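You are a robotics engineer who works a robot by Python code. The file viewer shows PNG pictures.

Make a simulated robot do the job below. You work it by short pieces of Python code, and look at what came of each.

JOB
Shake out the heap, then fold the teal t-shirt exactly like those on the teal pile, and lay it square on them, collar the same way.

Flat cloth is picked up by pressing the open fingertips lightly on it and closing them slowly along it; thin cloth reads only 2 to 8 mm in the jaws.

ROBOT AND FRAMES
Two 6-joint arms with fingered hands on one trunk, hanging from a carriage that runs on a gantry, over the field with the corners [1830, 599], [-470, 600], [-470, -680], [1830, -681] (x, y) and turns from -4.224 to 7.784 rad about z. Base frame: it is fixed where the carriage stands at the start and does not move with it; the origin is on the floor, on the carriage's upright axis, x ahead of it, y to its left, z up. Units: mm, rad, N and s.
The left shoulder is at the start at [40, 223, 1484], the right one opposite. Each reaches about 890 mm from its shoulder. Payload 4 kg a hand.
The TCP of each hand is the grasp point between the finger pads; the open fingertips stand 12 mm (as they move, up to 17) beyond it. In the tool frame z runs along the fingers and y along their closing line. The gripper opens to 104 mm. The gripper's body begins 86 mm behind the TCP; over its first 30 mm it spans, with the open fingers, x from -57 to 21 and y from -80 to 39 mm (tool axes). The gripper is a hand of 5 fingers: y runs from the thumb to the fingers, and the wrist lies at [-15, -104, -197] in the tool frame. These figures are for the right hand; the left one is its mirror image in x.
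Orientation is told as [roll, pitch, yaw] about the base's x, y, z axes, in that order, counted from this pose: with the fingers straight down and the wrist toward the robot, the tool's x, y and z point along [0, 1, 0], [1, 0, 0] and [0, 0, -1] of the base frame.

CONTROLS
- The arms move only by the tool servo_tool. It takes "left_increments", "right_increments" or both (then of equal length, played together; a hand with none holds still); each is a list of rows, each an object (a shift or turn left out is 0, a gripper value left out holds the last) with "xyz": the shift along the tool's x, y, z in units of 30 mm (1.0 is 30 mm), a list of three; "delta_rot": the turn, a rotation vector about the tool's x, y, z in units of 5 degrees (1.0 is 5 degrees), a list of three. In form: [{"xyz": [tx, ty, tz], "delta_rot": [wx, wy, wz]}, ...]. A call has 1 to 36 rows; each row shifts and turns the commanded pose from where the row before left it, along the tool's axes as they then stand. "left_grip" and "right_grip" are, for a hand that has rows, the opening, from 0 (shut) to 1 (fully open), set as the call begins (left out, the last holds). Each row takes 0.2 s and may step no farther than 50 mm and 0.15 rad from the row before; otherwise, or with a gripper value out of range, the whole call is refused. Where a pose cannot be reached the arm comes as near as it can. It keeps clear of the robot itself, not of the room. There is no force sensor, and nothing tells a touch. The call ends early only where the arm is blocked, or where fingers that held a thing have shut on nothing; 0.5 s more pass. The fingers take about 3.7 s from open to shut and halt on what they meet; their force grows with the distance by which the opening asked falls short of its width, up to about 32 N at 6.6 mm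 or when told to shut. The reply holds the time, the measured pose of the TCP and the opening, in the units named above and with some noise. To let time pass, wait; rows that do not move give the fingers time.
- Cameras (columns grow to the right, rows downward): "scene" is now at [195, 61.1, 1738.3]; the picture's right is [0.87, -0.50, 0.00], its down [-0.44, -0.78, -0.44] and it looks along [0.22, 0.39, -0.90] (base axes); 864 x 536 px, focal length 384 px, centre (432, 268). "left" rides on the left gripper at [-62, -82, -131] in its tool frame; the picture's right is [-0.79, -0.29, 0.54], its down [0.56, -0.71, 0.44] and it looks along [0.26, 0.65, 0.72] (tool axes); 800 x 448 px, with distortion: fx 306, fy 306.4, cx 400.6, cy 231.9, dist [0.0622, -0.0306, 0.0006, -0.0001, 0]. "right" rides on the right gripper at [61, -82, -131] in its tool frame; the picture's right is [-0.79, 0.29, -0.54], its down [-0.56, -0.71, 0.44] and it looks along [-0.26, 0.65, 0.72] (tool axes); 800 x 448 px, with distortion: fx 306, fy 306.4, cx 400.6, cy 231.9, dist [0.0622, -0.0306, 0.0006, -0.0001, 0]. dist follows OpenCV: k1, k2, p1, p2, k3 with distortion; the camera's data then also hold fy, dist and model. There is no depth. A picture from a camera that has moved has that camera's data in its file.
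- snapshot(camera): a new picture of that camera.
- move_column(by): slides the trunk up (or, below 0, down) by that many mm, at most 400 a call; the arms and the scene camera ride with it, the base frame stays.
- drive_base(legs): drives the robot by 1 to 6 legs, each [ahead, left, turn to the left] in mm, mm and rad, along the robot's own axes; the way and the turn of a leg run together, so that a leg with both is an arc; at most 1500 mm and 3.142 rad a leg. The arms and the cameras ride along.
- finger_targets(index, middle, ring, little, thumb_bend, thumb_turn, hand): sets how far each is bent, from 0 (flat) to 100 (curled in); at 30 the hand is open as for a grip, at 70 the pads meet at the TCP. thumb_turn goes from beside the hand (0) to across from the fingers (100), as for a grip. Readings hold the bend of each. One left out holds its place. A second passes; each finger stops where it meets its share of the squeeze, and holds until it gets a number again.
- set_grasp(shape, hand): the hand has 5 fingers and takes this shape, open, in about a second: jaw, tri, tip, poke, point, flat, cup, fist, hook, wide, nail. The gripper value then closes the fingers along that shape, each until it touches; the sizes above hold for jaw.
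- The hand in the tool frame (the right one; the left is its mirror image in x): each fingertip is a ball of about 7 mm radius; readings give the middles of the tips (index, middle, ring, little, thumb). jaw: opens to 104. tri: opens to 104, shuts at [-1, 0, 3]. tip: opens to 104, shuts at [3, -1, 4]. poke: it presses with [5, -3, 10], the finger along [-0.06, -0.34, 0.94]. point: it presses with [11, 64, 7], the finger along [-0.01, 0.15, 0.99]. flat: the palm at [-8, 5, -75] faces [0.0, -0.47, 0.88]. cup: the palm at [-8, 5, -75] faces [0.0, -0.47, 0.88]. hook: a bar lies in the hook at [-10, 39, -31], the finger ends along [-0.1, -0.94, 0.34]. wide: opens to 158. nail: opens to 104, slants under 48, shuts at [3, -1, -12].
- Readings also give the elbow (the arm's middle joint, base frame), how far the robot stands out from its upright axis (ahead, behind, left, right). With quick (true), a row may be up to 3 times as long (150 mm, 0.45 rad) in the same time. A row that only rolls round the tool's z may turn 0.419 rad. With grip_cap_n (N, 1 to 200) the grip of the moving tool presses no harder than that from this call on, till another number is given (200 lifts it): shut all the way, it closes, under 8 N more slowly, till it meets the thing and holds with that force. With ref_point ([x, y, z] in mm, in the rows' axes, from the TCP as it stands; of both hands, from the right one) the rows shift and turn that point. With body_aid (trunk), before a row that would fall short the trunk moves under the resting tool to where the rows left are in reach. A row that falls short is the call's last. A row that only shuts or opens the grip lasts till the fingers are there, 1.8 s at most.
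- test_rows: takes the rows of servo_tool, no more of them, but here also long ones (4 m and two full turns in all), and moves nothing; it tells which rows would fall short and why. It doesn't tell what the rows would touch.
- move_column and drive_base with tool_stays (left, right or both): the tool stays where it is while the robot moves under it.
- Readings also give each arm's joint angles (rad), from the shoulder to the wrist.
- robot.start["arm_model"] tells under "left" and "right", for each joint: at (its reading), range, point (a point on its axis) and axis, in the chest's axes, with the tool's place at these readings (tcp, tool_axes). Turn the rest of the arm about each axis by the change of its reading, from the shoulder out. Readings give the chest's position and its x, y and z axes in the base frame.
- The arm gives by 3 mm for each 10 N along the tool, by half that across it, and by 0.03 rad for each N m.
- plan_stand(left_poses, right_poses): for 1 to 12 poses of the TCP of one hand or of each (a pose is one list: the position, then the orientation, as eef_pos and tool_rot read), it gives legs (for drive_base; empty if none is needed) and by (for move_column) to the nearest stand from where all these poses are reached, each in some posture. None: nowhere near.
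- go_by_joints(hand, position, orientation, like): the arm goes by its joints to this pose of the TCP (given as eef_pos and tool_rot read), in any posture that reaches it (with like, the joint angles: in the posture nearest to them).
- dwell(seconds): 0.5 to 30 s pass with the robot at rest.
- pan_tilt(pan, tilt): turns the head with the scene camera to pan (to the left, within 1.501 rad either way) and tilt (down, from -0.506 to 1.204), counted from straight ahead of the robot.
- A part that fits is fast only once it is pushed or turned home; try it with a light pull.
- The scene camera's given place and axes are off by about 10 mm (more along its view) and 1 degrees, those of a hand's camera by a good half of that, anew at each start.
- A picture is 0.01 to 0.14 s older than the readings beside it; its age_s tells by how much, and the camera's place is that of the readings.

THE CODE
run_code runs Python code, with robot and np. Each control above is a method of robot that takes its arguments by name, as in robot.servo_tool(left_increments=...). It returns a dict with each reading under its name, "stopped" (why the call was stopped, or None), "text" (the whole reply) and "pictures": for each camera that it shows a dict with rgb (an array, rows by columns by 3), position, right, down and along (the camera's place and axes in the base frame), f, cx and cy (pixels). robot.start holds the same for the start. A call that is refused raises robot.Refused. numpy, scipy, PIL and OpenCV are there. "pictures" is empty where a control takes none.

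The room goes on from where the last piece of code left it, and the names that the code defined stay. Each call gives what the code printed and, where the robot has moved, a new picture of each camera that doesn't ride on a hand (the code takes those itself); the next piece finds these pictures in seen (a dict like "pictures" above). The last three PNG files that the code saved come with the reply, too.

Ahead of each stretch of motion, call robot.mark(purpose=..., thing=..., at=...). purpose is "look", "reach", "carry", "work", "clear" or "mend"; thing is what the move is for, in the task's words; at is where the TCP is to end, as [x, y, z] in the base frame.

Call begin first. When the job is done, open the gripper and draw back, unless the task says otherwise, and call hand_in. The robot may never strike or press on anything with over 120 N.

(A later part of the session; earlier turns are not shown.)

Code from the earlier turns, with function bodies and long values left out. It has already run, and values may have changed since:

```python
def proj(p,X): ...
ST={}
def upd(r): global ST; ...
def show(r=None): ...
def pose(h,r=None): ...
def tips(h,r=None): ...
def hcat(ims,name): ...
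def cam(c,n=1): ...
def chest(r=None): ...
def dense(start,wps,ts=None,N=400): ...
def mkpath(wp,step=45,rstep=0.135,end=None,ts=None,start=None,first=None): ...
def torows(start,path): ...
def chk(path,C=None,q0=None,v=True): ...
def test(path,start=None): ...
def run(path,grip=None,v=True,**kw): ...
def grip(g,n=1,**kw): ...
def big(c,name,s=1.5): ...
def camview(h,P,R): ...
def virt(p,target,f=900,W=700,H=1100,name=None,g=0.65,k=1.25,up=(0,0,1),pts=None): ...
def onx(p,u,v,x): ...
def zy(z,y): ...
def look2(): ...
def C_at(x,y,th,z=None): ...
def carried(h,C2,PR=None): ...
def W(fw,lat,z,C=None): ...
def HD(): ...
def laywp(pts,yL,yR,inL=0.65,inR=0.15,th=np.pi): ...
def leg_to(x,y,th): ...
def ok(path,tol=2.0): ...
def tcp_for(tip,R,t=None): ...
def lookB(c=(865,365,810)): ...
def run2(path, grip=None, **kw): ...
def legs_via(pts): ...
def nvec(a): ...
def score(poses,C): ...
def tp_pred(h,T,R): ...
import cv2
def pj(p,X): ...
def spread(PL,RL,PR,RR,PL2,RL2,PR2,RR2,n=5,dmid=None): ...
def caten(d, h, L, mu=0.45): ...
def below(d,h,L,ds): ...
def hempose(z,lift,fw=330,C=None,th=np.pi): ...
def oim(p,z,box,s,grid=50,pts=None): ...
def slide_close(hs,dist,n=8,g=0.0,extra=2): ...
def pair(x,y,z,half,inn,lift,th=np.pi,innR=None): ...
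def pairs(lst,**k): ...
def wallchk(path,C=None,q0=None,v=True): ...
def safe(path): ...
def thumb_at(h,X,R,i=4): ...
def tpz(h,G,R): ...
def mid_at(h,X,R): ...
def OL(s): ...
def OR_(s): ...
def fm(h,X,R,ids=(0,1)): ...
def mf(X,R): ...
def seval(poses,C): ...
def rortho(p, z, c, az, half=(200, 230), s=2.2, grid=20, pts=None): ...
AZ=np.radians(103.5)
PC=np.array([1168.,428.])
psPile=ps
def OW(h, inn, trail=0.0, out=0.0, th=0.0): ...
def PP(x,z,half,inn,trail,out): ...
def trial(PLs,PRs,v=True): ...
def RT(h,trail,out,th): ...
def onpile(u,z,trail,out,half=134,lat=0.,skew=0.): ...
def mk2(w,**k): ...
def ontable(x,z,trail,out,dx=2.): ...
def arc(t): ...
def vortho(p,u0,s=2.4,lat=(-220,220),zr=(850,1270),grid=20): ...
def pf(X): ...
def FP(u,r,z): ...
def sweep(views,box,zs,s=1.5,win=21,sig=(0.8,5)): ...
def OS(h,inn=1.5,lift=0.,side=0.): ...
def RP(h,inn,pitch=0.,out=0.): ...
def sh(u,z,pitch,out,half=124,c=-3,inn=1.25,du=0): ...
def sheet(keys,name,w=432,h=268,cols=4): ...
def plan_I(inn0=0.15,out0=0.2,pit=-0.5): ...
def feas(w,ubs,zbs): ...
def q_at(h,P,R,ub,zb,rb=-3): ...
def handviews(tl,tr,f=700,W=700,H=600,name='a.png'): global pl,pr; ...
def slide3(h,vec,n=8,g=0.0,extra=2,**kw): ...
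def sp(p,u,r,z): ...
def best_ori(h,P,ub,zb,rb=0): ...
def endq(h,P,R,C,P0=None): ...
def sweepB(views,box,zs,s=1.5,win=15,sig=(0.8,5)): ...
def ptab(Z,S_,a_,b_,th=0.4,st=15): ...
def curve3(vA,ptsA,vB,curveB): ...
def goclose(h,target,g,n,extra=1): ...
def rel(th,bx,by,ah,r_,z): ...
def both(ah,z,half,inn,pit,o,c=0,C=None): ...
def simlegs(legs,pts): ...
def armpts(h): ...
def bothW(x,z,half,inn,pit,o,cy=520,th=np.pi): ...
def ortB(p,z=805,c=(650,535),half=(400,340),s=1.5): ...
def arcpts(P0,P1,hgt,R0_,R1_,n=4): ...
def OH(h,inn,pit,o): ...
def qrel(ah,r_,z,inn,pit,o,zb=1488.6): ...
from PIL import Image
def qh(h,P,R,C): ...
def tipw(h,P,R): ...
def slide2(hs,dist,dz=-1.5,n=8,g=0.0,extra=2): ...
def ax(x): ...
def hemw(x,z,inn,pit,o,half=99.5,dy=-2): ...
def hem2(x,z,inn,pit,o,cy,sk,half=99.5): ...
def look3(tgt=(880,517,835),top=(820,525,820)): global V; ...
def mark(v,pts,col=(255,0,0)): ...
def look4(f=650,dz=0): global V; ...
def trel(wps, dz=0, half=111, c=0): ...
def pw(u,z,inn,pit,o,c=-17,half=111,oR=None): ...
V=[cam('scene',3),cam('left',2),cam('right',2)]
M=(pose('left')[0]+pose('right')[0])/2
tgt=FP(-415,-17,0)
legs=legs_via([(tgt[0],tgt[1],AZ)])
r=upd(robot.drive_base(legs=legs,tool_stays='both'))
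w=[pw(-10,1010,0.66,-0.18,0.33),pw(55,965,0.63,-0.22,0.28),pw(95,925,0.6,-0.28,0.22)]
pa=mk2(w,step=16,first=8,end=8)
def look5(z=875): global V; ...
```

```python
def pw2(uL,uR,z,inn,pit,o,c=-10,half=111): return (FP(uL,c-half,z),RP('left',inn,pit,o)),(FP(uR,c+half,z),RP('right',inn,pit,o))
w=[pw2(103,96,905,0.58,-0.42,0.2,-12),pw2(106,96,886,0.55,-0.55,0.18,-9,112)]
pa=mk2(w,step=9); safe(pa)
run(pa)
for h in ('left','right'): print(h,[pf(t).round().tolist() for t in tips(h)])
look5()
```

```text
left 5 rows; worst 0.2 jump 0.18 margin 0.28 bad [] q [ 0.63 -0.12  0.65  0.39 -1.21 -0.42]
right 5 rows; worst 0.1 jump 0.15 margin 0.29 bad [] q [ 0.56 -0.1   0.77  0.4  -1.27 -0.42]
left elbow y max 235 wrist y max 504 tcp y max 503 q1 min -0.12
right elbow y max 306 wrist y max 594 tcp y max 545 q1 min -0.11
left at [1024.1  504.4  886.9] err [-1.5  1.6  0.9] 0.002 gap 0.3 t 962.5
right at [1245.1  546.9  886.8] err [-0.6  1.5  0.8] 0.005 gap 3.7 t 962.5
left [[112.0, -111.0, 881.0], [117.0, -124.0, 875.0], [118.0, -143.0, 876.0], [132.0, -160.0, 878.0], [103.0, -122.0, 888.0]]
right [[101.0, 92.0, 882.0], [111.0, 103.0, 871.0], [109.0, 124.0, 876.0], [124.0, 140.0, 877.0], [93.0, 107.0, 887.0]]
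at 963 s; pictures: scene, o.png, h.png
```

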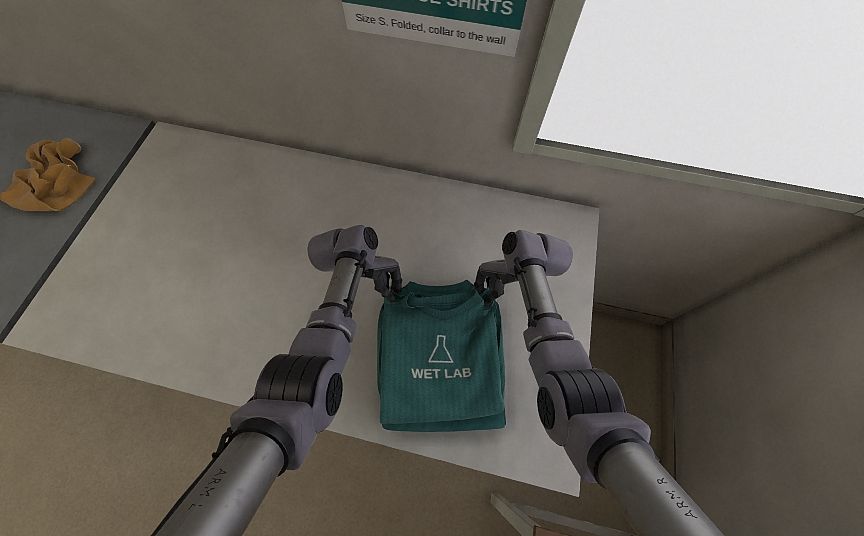

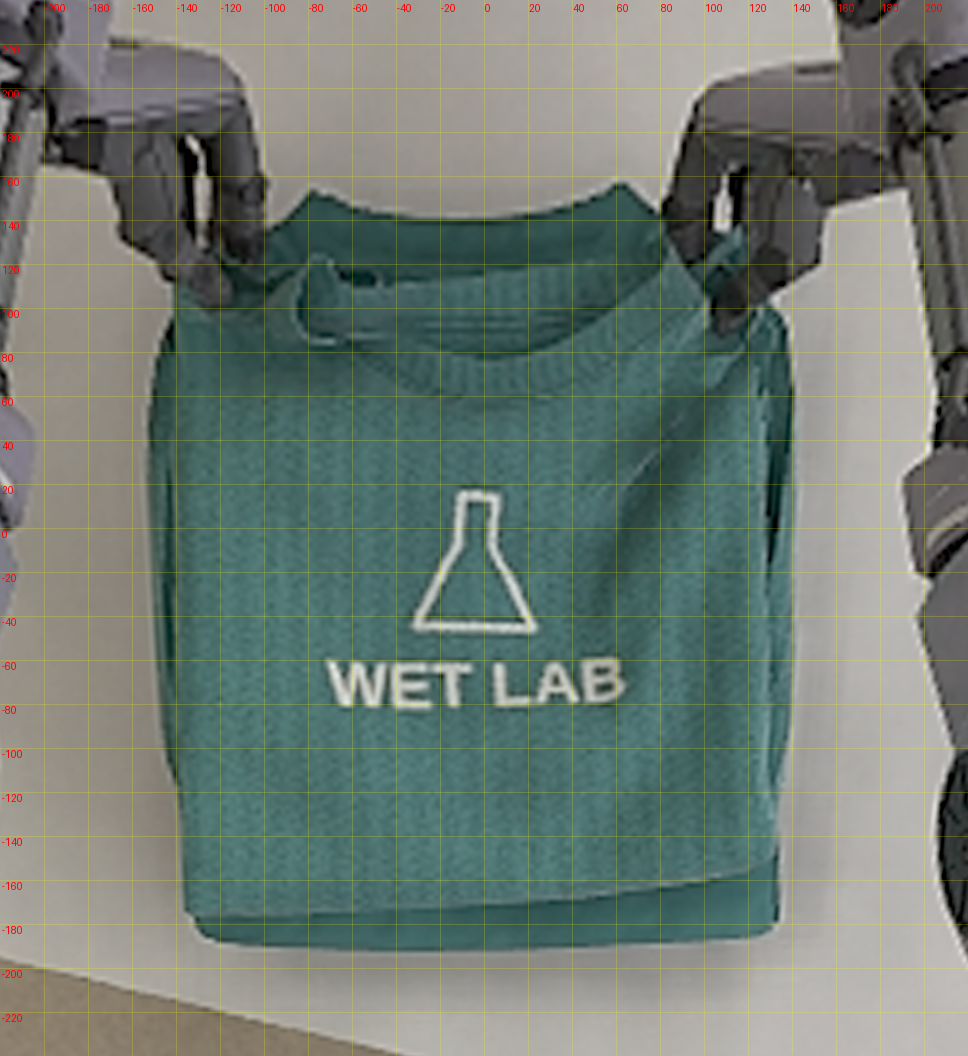

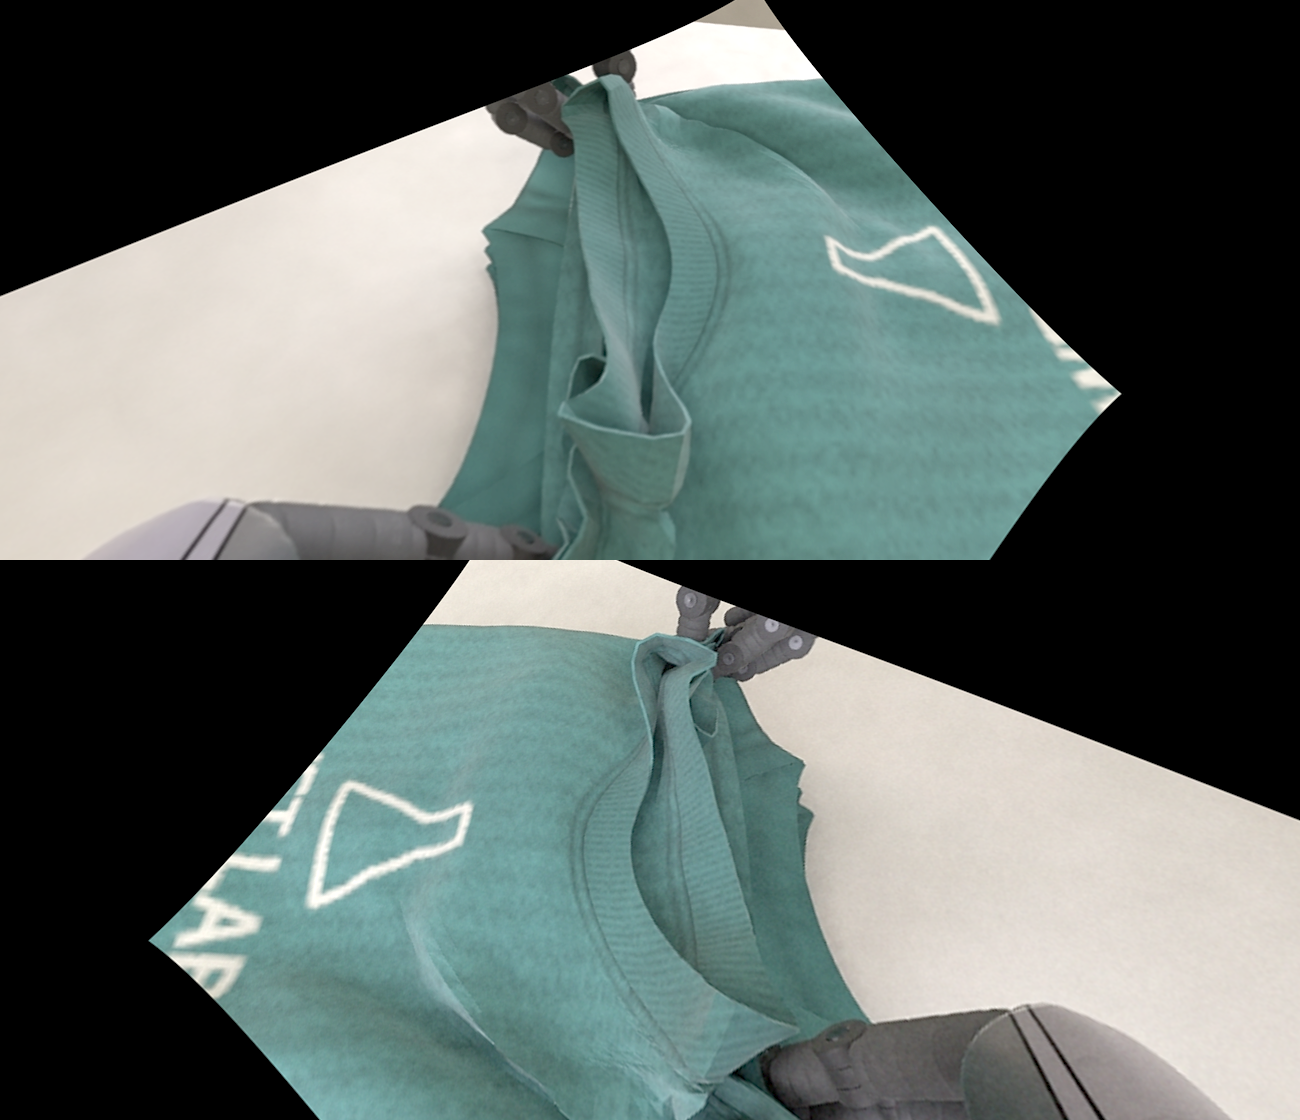

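```python
w=[pw2(109,99,888,0.55,-0.48,0.18,-9,112)]
pa=mk2(w,step=1.2); 
pa={h:pa[h]+[pa[h][-1]]*2 for h in pa}; print(len(pa['left'])); safe(pa)
robot.mark(purpose="clear",thing="teal t-shirt (let go, smooth shoulders forward)",at=FP(155,108,888).tolist())
run2(pa,grip={'left':0.18,'right':0.2})
for h in ('left','right'): print(h,[pf(t).round().tolist() for t in tips(h)])
look5()
def look6(f=650):
    a=[virt(V[1],pose('left')[0],f=f,W=700,H=520)['im'],virt(V[2],pose('right')[0],f=f,W=700,H=520)['im']]
    hcat(a,'h2.png')
look6()
```

```text
4
left 4 rows; worst 0.0 jump 0.09 margin 0.27 bad [] q [ 0.55 -0.13  0.79  0.38 -1.21 -0.43]
right 4 rows; worst 0.0 jump 0.07 margin 0.3 bad [] q [ 0.5  -0.1   0.88  0.4  -1.26 -0.44]
left elbow y max 226 wrist y max 500 tcp y max 506 q1 min -0.13
right elbow y max 298 wrist y max 590 tcp y max 548 q1 min -0.1
left at [1025.9  505.1  887.2] err [ 1.  -0.6 -0.8] 0.006 gap 19.2 t 963.9
right at [1245.9  546.9  887.4] err [ 0.9 -1.4 -0.6] 0.002 gap 21.7 t 963.9
left [[117.0, -105.0, 881.0], [122.0, -120.0, 874.0], [132.0, -134.0, 871.0], [146.0, -153.0, 874.0], [93.0, -128.0, 890.0]]
right [[107.0, 88.0, 880.0], [114.0, 102.0, 874.0], [122.0, 117.0, 872.0], [136.0, 135.0, 875.0], [81.0, 112.0, 891.0]]
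at 964 s; pictures: scene, o.png, h.png, h2.png
```

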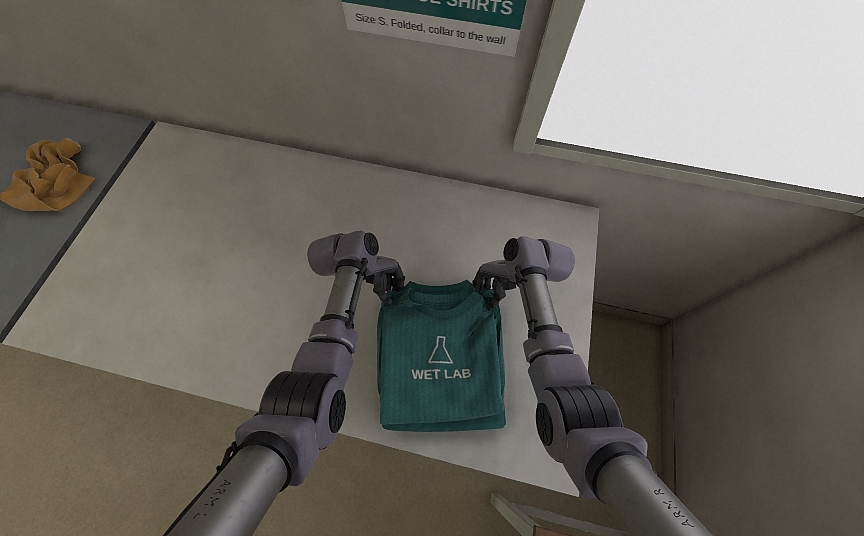

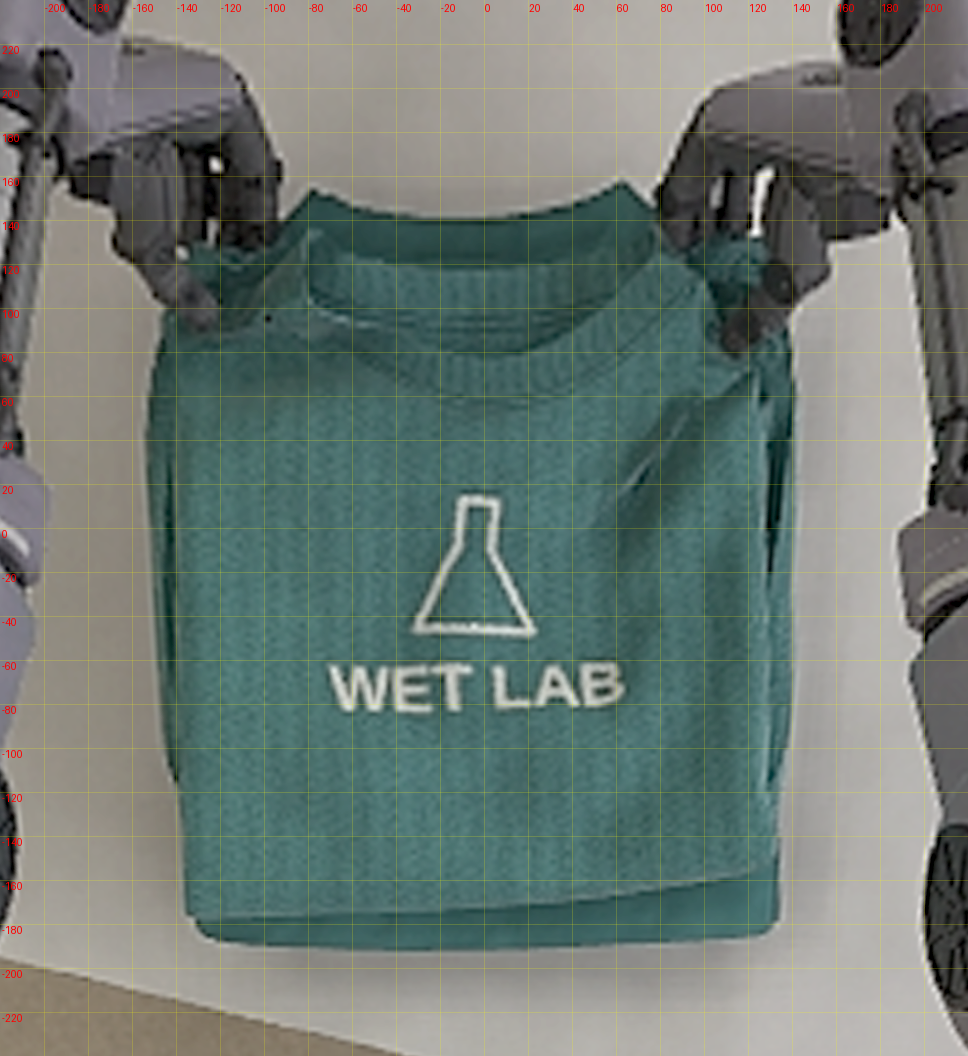

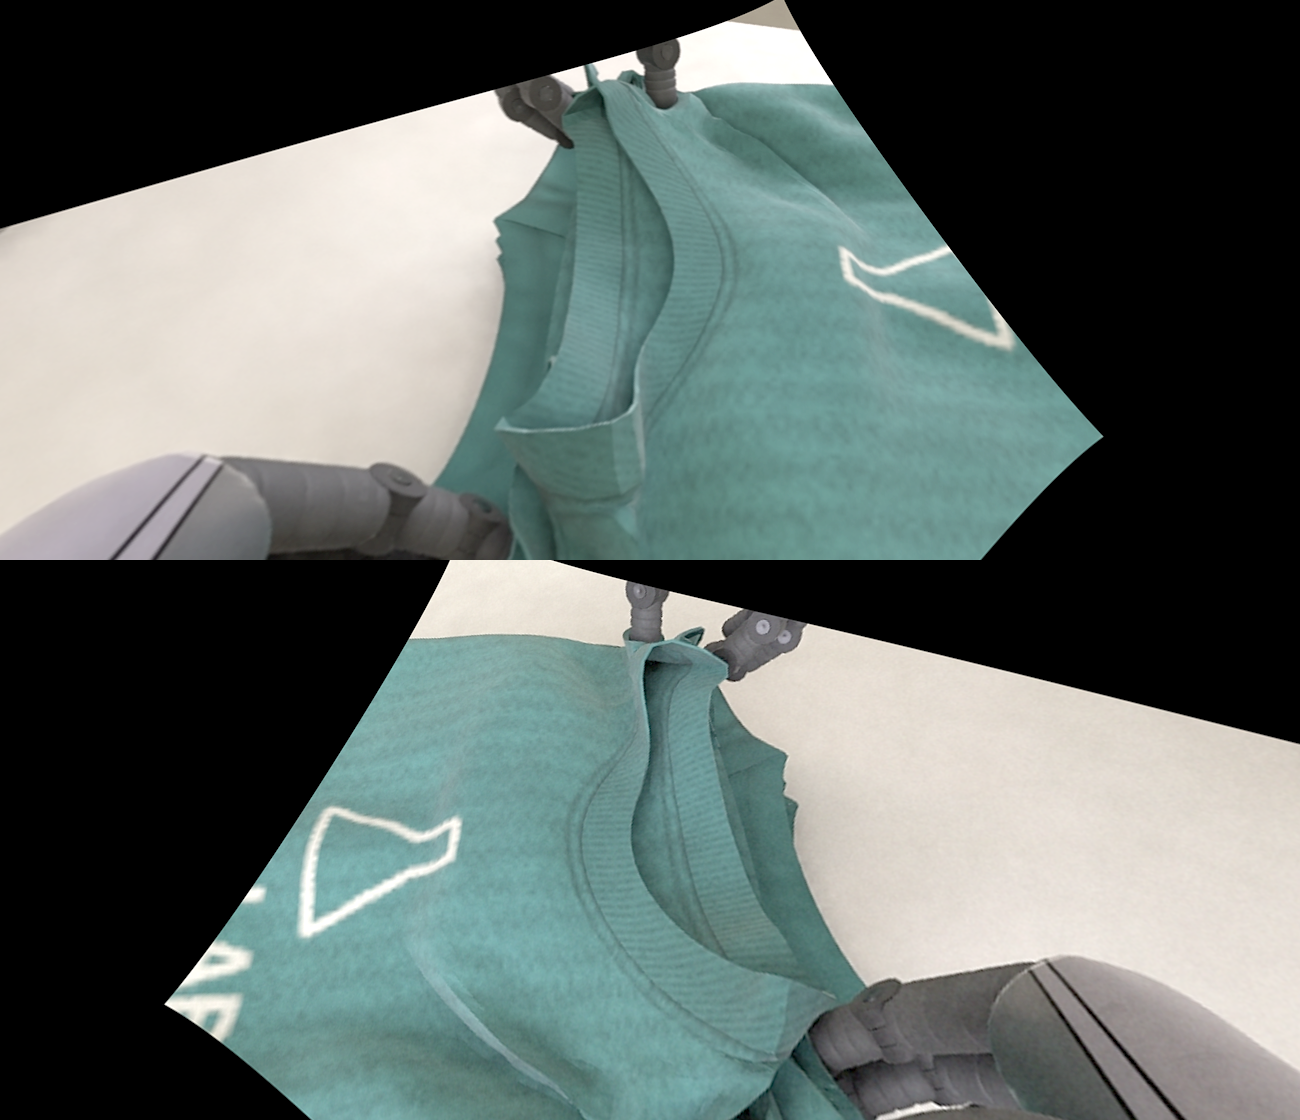

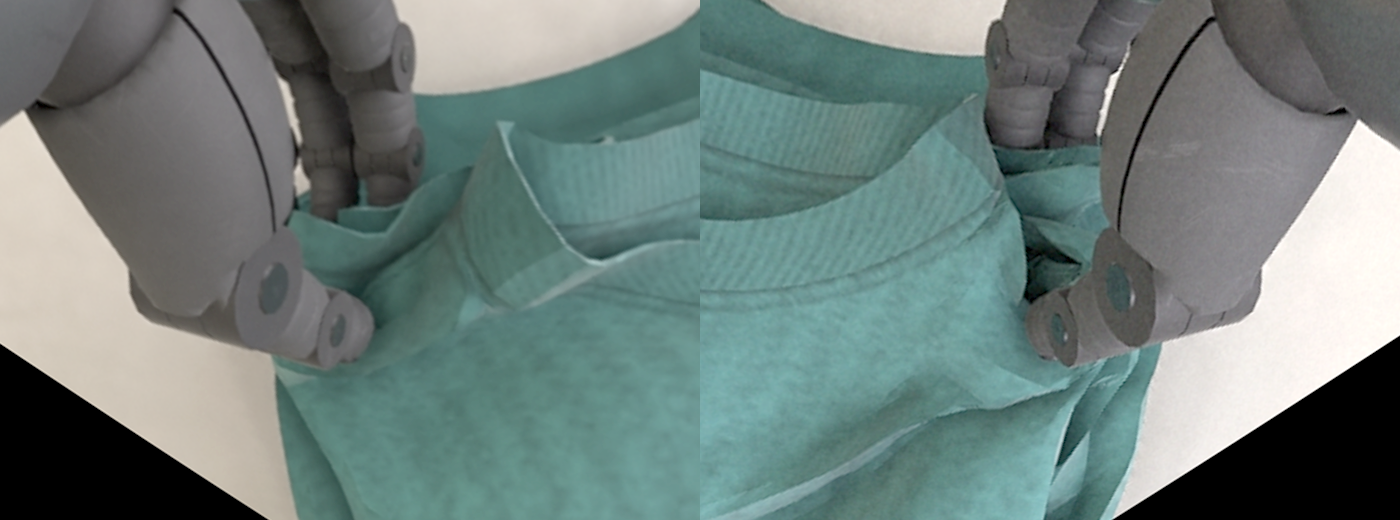

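```python
w=[pw2(128,118,886,0.55,-0.36,0.18,-9,112),pw2(158,152,885,0.55,-0.3,0.18,-9,113)]
pa=mk2(w,step=9); safe(pa)
run2(pa)
for h in ('left','right'): print(h,[pf(t).round().tolist() for t in tips(h)])
look5(); look6()
```

```text
left 7 rows; worst 0.2 jump 0.06 margin 0.27 bad [] q [ 0.64 -0.12  0.63  0.43 -0.98 -0.56]
right 7 rows; worst 0.2 jump 0.06 margin 0.3 bad [] q [ 0.6  -0.09  0.71  0.45 -1.03 -0.56]
left elbow y max 239 wrist y max 506 tcp y max 553 q1 min -0.13
right elbow y max 316 wrist y max 601 tcp y max 600 q1 min -0.1
left at [1012.2  551.9  885. ] err [-0.3 -1.3  0. ] 0.003 gap 19.2 t 966.0
right at [1233.5  599.8  884.7] err [-0.1 -0.3 -0.3] 0.006 gap 22.9 t 966.0
left [[166.0, -107.0, 880.0], [173.0, -122.0, 875.0], [183.0, -136.0, 873.0], [196.0, -155.0, 880.0], [142.0, -130.0, 885.0]]
right [[162.0, 88.0, 879.0], [172.0, 102.0, 875.0], [179.0, 117.0, 874.0], [192.0, 135.0, 879.0], [136.0, 114.0, 885.0]]
at 966 s; pictures: scene, o.png, h.png, h2.png
```

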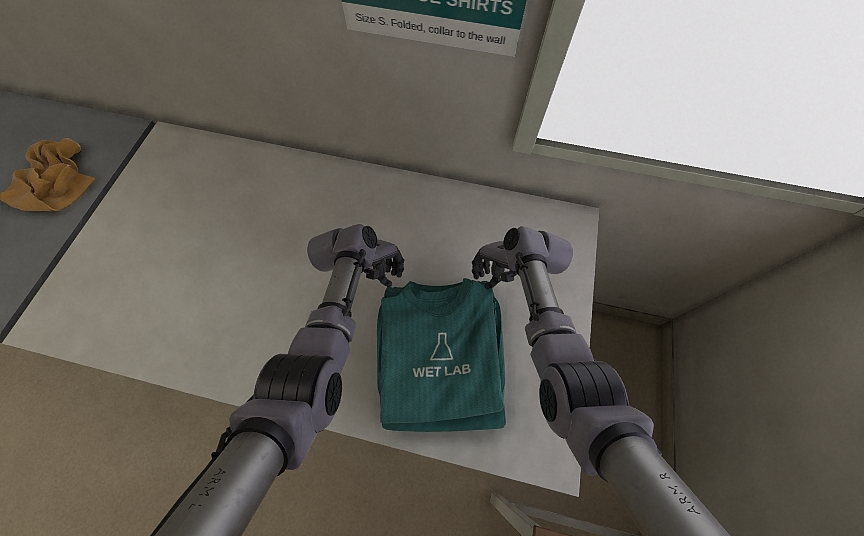

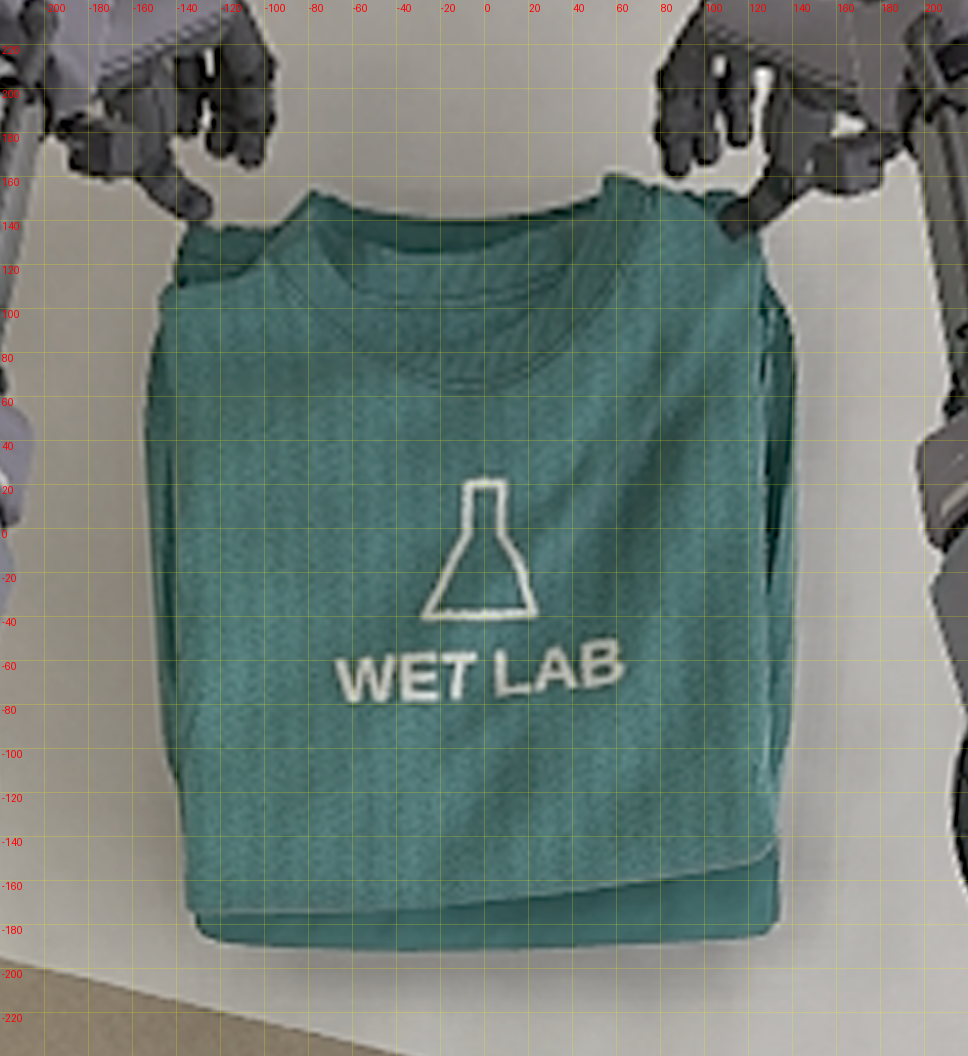

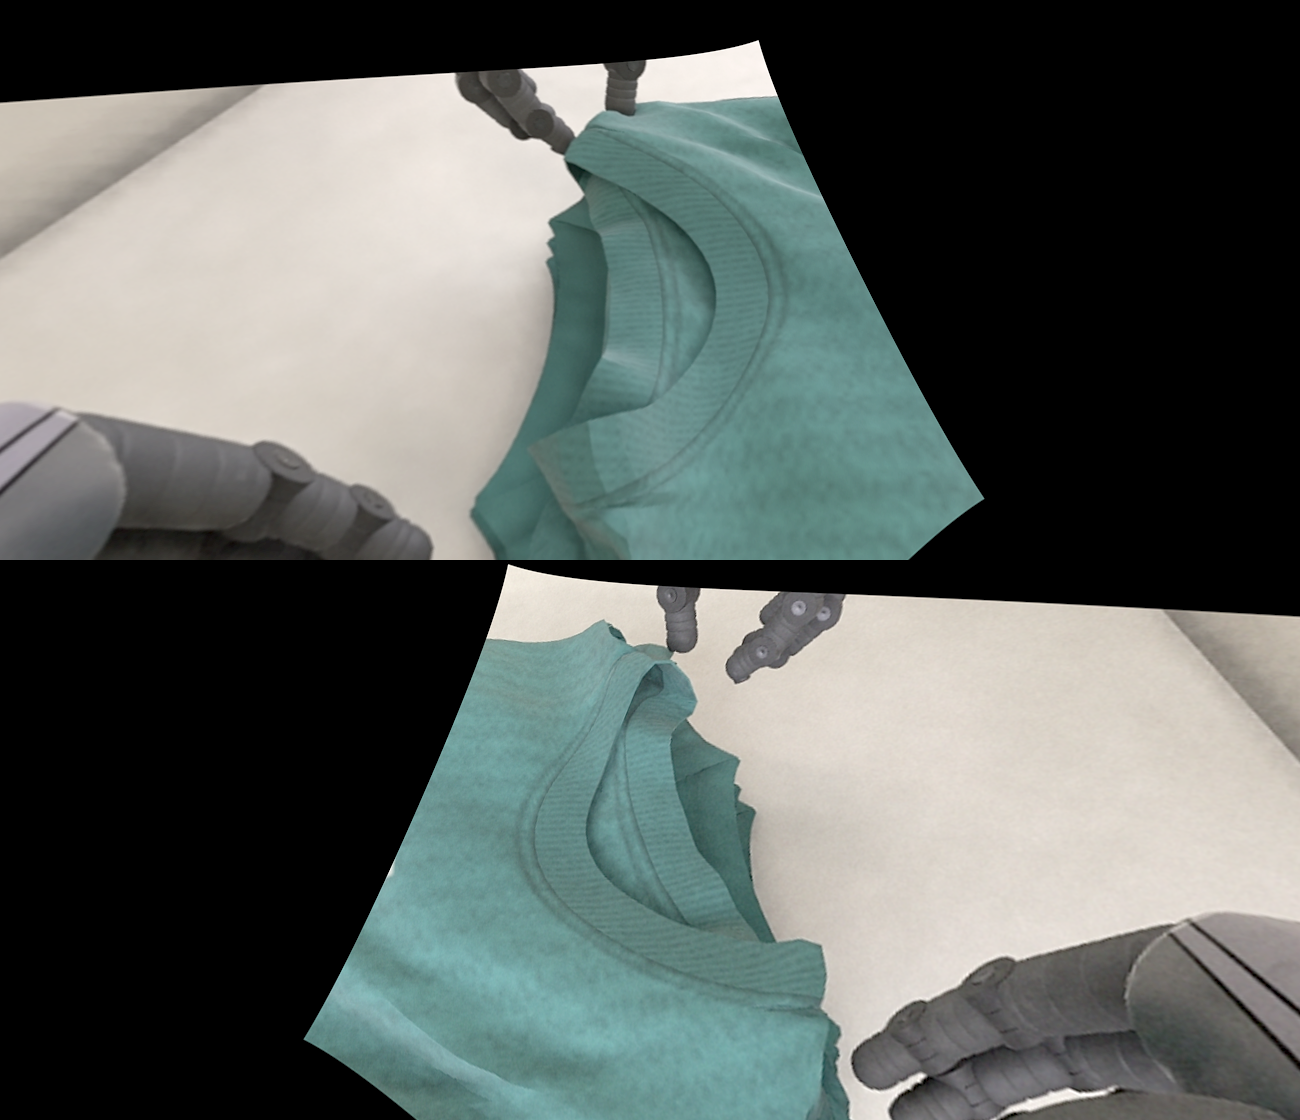

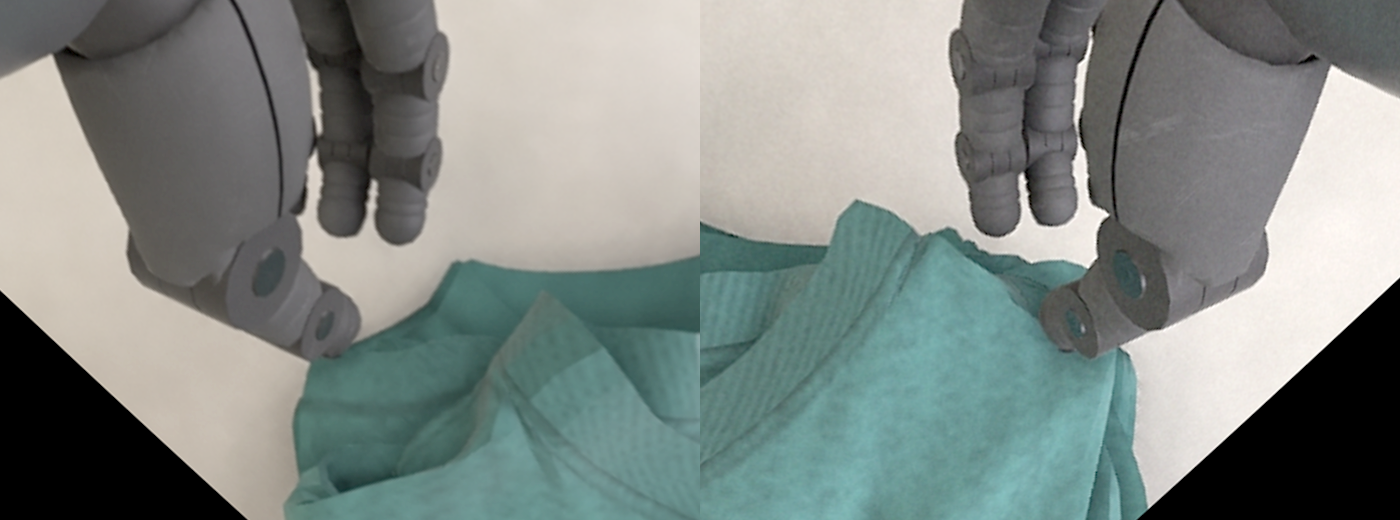

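```python
w=[pw2(164,156,912,0.55,-0.25,0.2,-9,116),pw2(110,100,960,0.6,-0.1,0.28,-8,135),pw2(-30,-30,975,0.7,0.0,0.33,-8,150)]
pa=mk2(w,step=32,first=10); safe(pa)
robot.mark(purpose="reach",thing="teal t-shirt (fold end, to square it)",at=FP(-30,142,975).tolist())
run2(pa,grip={'left':0.3,'right':0.3})
V=[cam('scene',6),cam('left',6),cam('right',6)]
rortho(V[0],885,PC,AZ,half=(220,240),s=2.2).save('o.png')
hcat([rortho(v,885,PC,AZ,half=(180,220),s=1.9) for v in V[1:]],'h.png')
print([pf(v['position']) for v in V])
```

```text
left 9 rows; worst 0.2 jump 0.27 margin 0.28 bad [] q [-0.21  0.03  1.98  0.75 -1.23 -0.66]
right 9 rows; worst 0.1 jump 0.24 margin 0.31 bad [] q [-0.22  0.11  1.98  0.82 -1.2  -0.64]
left elbow y max 229 wrist y max 505 tcp y max 558 q1 min -0.12
right elbow y max 308 wrist y max 600 tcp y max 604 q1 min -0.09
left at [1021.4  362.3  974.4] err [ 0.   0.4 -0.6] 0.002 gap 30.7 t 969.0
right at [1311.8  432.4  974.7] err [-1.3  0.4 -0.3] 0.005 gap 28.2 t 969.0
[array([-206.8,  -26.5, 1761.7]), array([-132.3, -202.9, 1095.2]), array([-132.4,  184.7, 1099.4])]
at 969 s; pictures: scene, o.png, h.png
```

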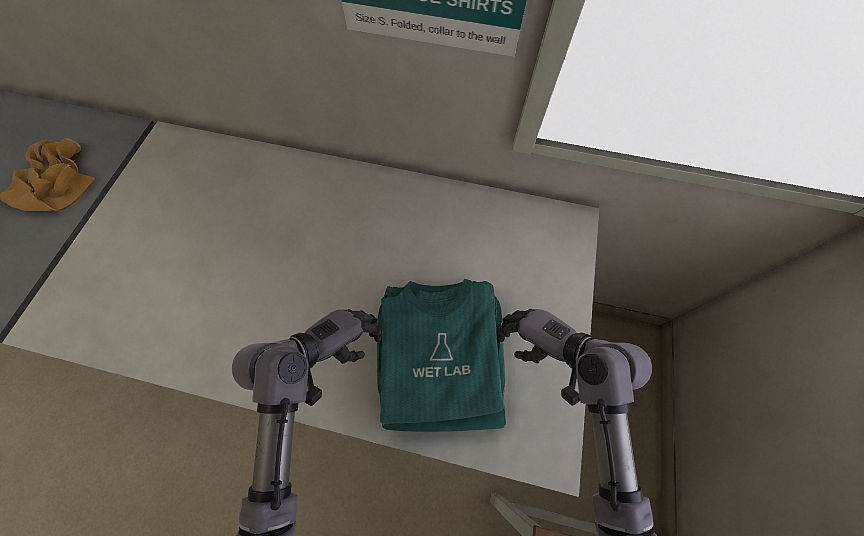

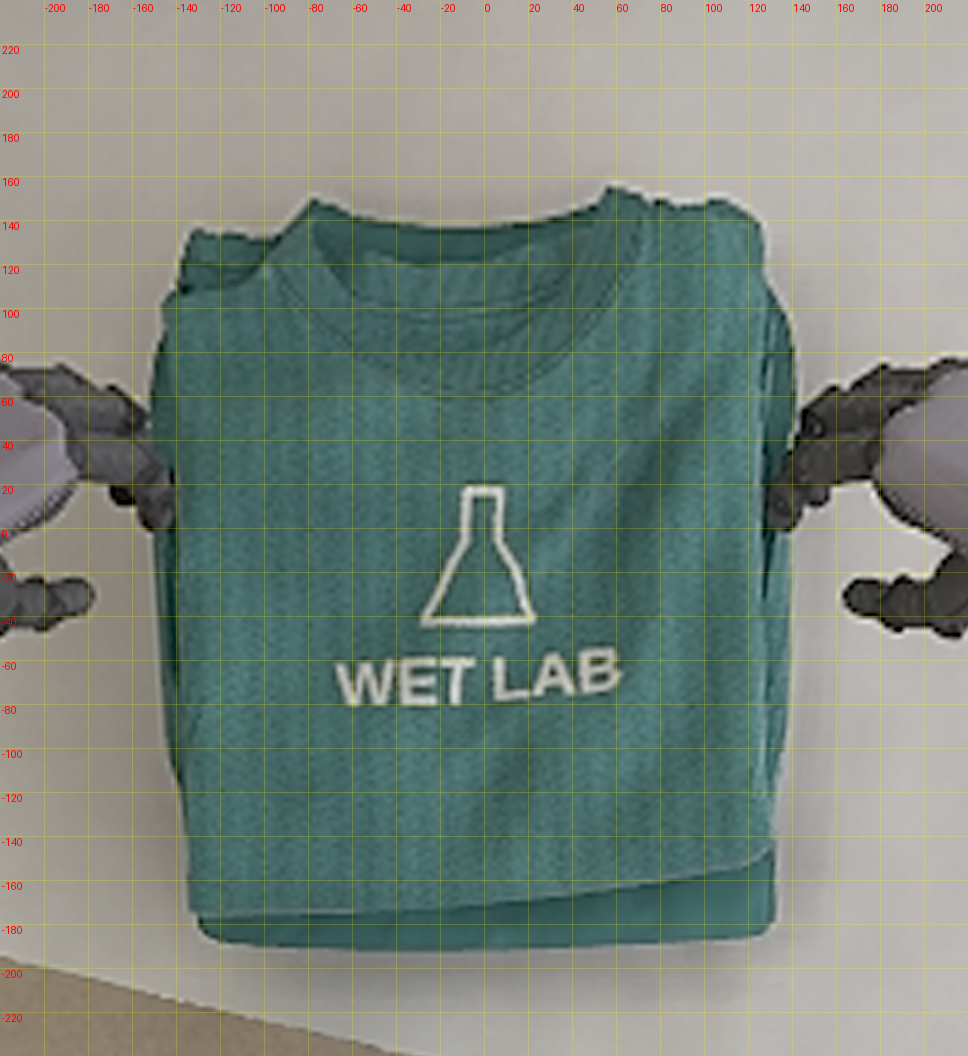

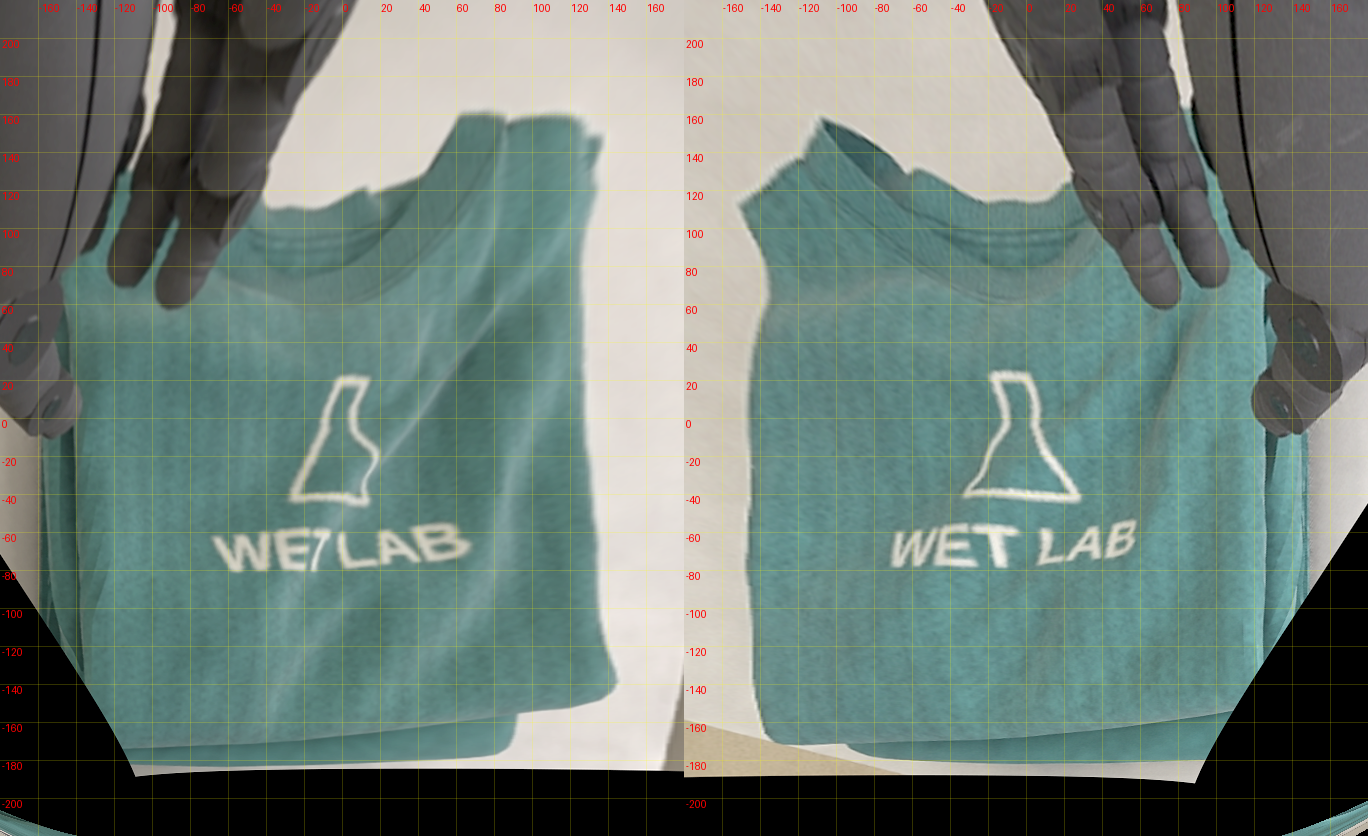

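```python
print(type(psPile), [ (k,type(v)) for k,v in psPile.items()] if isinstance(psPile,dict) else len(psPile))
pp=psPile if isinstance(psPile,dict) and 'rgb' in psPile else (psPile[0] if not isinstance(psPile,dict) else psPile['scene'])
PC2=FP(13,0,0)[:2]
hcat([rortho(pp,858,PC2,AZ,half=(170,220),s=2.0),rortho(V[0],886,PC,AZ,half=(170,220),s=2.0)],'h.png')
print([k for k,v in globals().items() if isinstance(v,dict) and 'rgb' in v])
```

```text
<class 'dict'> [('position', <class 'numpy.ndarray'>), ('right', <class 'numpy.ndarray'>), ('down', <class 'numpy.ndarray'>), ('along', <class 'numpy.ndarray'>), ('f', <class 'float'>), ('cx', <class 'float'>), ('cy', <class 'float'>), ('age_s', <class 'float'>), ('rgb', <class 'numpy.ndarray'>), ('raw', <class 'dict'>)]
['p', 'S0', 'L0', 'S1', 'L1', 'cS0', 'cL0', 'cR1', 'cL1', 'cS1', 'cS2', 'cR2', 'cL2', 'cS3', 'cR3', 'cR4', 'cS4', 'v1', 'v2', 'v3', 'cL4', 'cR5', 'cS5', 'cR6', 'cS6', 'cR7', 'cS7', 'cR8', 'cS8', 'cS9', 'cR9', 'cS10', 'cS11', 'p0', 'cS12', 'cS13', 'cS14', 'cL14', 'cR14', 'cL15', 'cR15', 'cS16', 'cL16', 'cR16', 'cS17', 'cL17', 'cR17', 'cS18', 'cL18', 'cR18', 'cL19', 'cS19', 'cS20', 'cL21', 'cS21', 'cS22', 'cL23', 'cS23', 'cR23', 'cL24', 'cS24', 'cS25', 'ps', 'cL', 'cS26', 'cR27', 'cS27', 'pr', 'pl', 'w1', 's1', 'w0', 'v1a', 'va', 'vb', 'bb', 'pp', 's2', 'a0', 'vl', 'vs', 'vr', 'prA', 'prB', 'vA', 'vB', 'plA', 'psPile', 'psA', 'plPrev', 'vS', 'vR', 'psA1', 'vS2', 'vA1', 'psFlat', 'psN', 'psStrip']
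at 969 s; pictures: h.png
```

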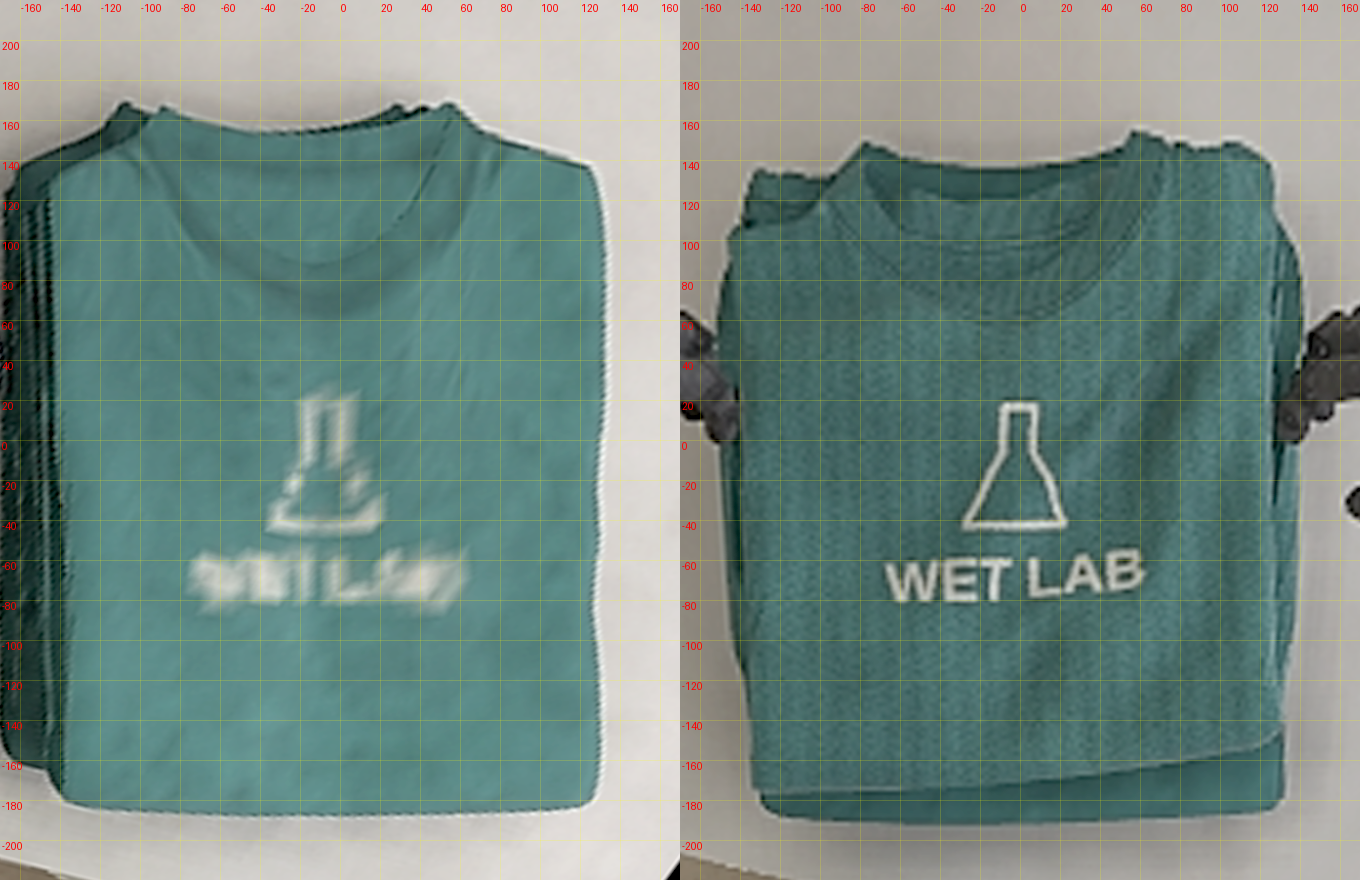

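```python
ims=[]
for k in ('psFlat','psN','psA1'):
    v=globals()[k]; print(k,v['position'].round())
    ims.append(rortho(v,804,(680,535),np.pi/2,half=(450,400),s=0.75,grid=50))
hcat(ims[:2],'h.png'); ims[2].save('h2.png')
```

```text
psFlat [ 977.  511. 1760.]
psN [ 572.  110. 1762.]
psA1 [ 805.  279. 1766.]
at 969 s; pictures: h.png, h2.png
```

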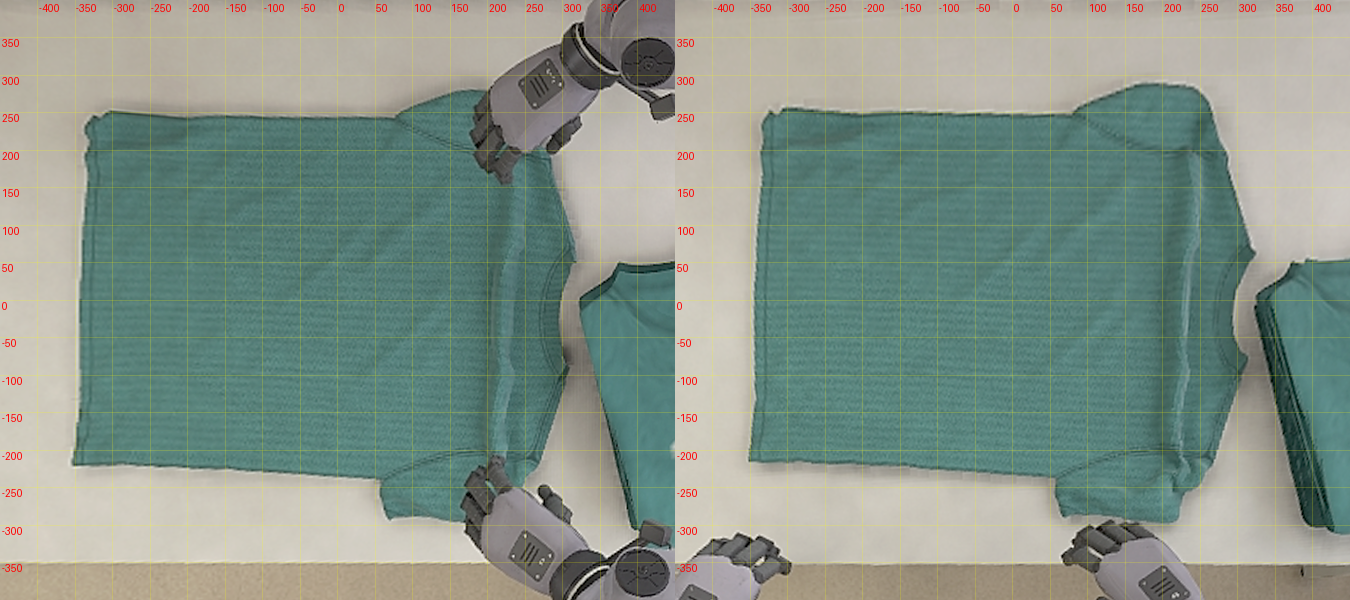

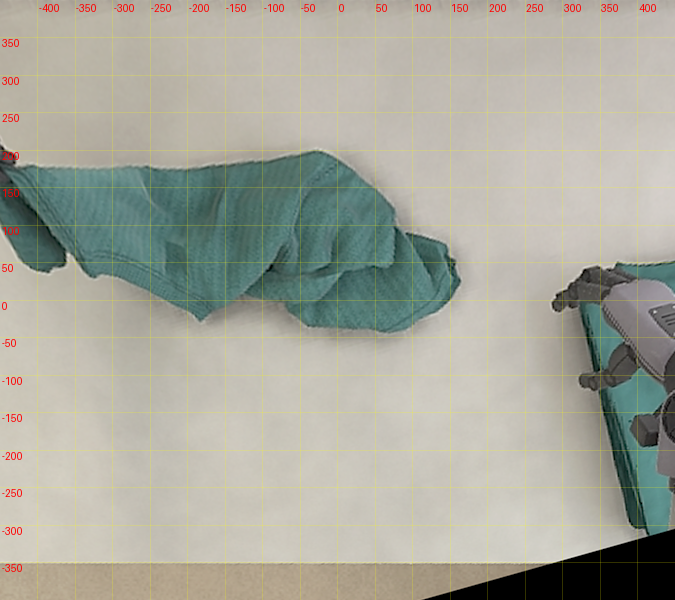

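```python
def sweepP(views,box,zs,s=1.2,win=22,sig=(1.0,7)):
    rs=np.arange(box[0],box[1],1/s); us=np.arange(box[3],box[2],-1/s); A,B_=np.meshgrid(rs,us)
    uu=np.array([np.cos(AZ),np.sin(AZ)]); rr=np.array([np.sin(AZ),-np.cos(AZ)])
    G=[v['rgb'].astype(np.float32).mean(2) for v in views]; S=[]
    for z in zs:
        Wd=np.stack([PC[0]+A.ravel()*rr[0]+B_.ravel()*uu[0],PC[1]+A.ravel()*rr[1]+B_.ravel()*uu[1],np.full(A.size,z)],1); I=[]
        for v,g in zip(views,G):
            uv=proj(v,Wd).astype(np.float32); im=cv2.remap(g,uv[:,0].reshape(A.shape),uv[:,1].reshape(A.shape),cv2.INTER_LINEAR)
            im=np.log(im+5); d=cv2.GaussianBlur(im,(0,0),sig[0]*s)-cv2.GaussianBlur(im,(0,0),sig[1]*s)
            I.append(d/np.sqrt(cv2.blur(d*d,(int(win*s),)*2)+1e-7))
        S.append(np.mean([cv2.blur(I[i]*I[j],(int(win*s),)*2) for i in range(len(I)) for j in range(i)],0))
    S=np.array(S); return np.array(zs)[S.argmax(0)],S.max(0),rs,us
V=[cam('scene',10),cam('left',12),cam('right',12)]
ptab(*sweepP(V[1:],(-140,141,-180,161),np.arange(860,915,1.5)),th=0.3,st=24)
a=virt(V[1],FP(-20,60,885),f=620,W=1300,H=520)['im']; b=virt(V[2],FP(-20,-60,885),f=620,W=1300,H=520)['im']
Image.fromarray(np.vstack([np.array(a),np.array(b)])).save('h.png')
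```

```text
-140 -120 -100  -80  -60  -40  -20    0   20   40   60   80  100  120  140
 161  910  882  905    .    .  886  882    .  905  860  914  892  875  880  881
 141  910  884  892  880  864    .  870  872    .    .    .    .  875    .  870
 121    .    .    .    .  869  899  876  878  890  866    .    .  874  892  875
 101  896    .  864  899    .    .    .  886  882    .  882    .    .  914  884
  81  892  870  872    .  878  894  860  881    .  899    .    .  875  868  880
  61  892  875    .    .  912  882  874  868  900  886  868  886    .  894  902
  41  914  875  866  864  914  880    .  892  910  888  866  887    .  890    .
  21  876  898  914  890  896  888  860  892    .  886  881  893  905  881  878
   1  875  904  910  892  874  887  870  886  866  887  881  910  890  875    .
 -19  866  868  881  874  887  886  887  908  888    .  893  911  888  869  882
 -39  864  904  872  886  878    .  887  864  878  884  887  888  886  864  882
 -59  876  905  881  868  887  894  876  872  892  881  888  887  888  864  902
 -79  878  905    .    .  892  893  906  904  914  900  892  888  892  864  884
 -99  863  905  872  894  896  890  868  886  890  890  875  887  884  896  908
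-119  887  905  911  894  902  876  888  887  887  881  886  887  868  898  910
-139  878  863  893  860  911  882  880  908  884  884  886  866    .  914  912
-159  911  902    .    .  860  881  899  887  884  884  880  880    .    .    .
-179    .    .    .  884  898  887  884  876  900  898  892  888    .    .    .
at 969 s; pictures: h.png
```

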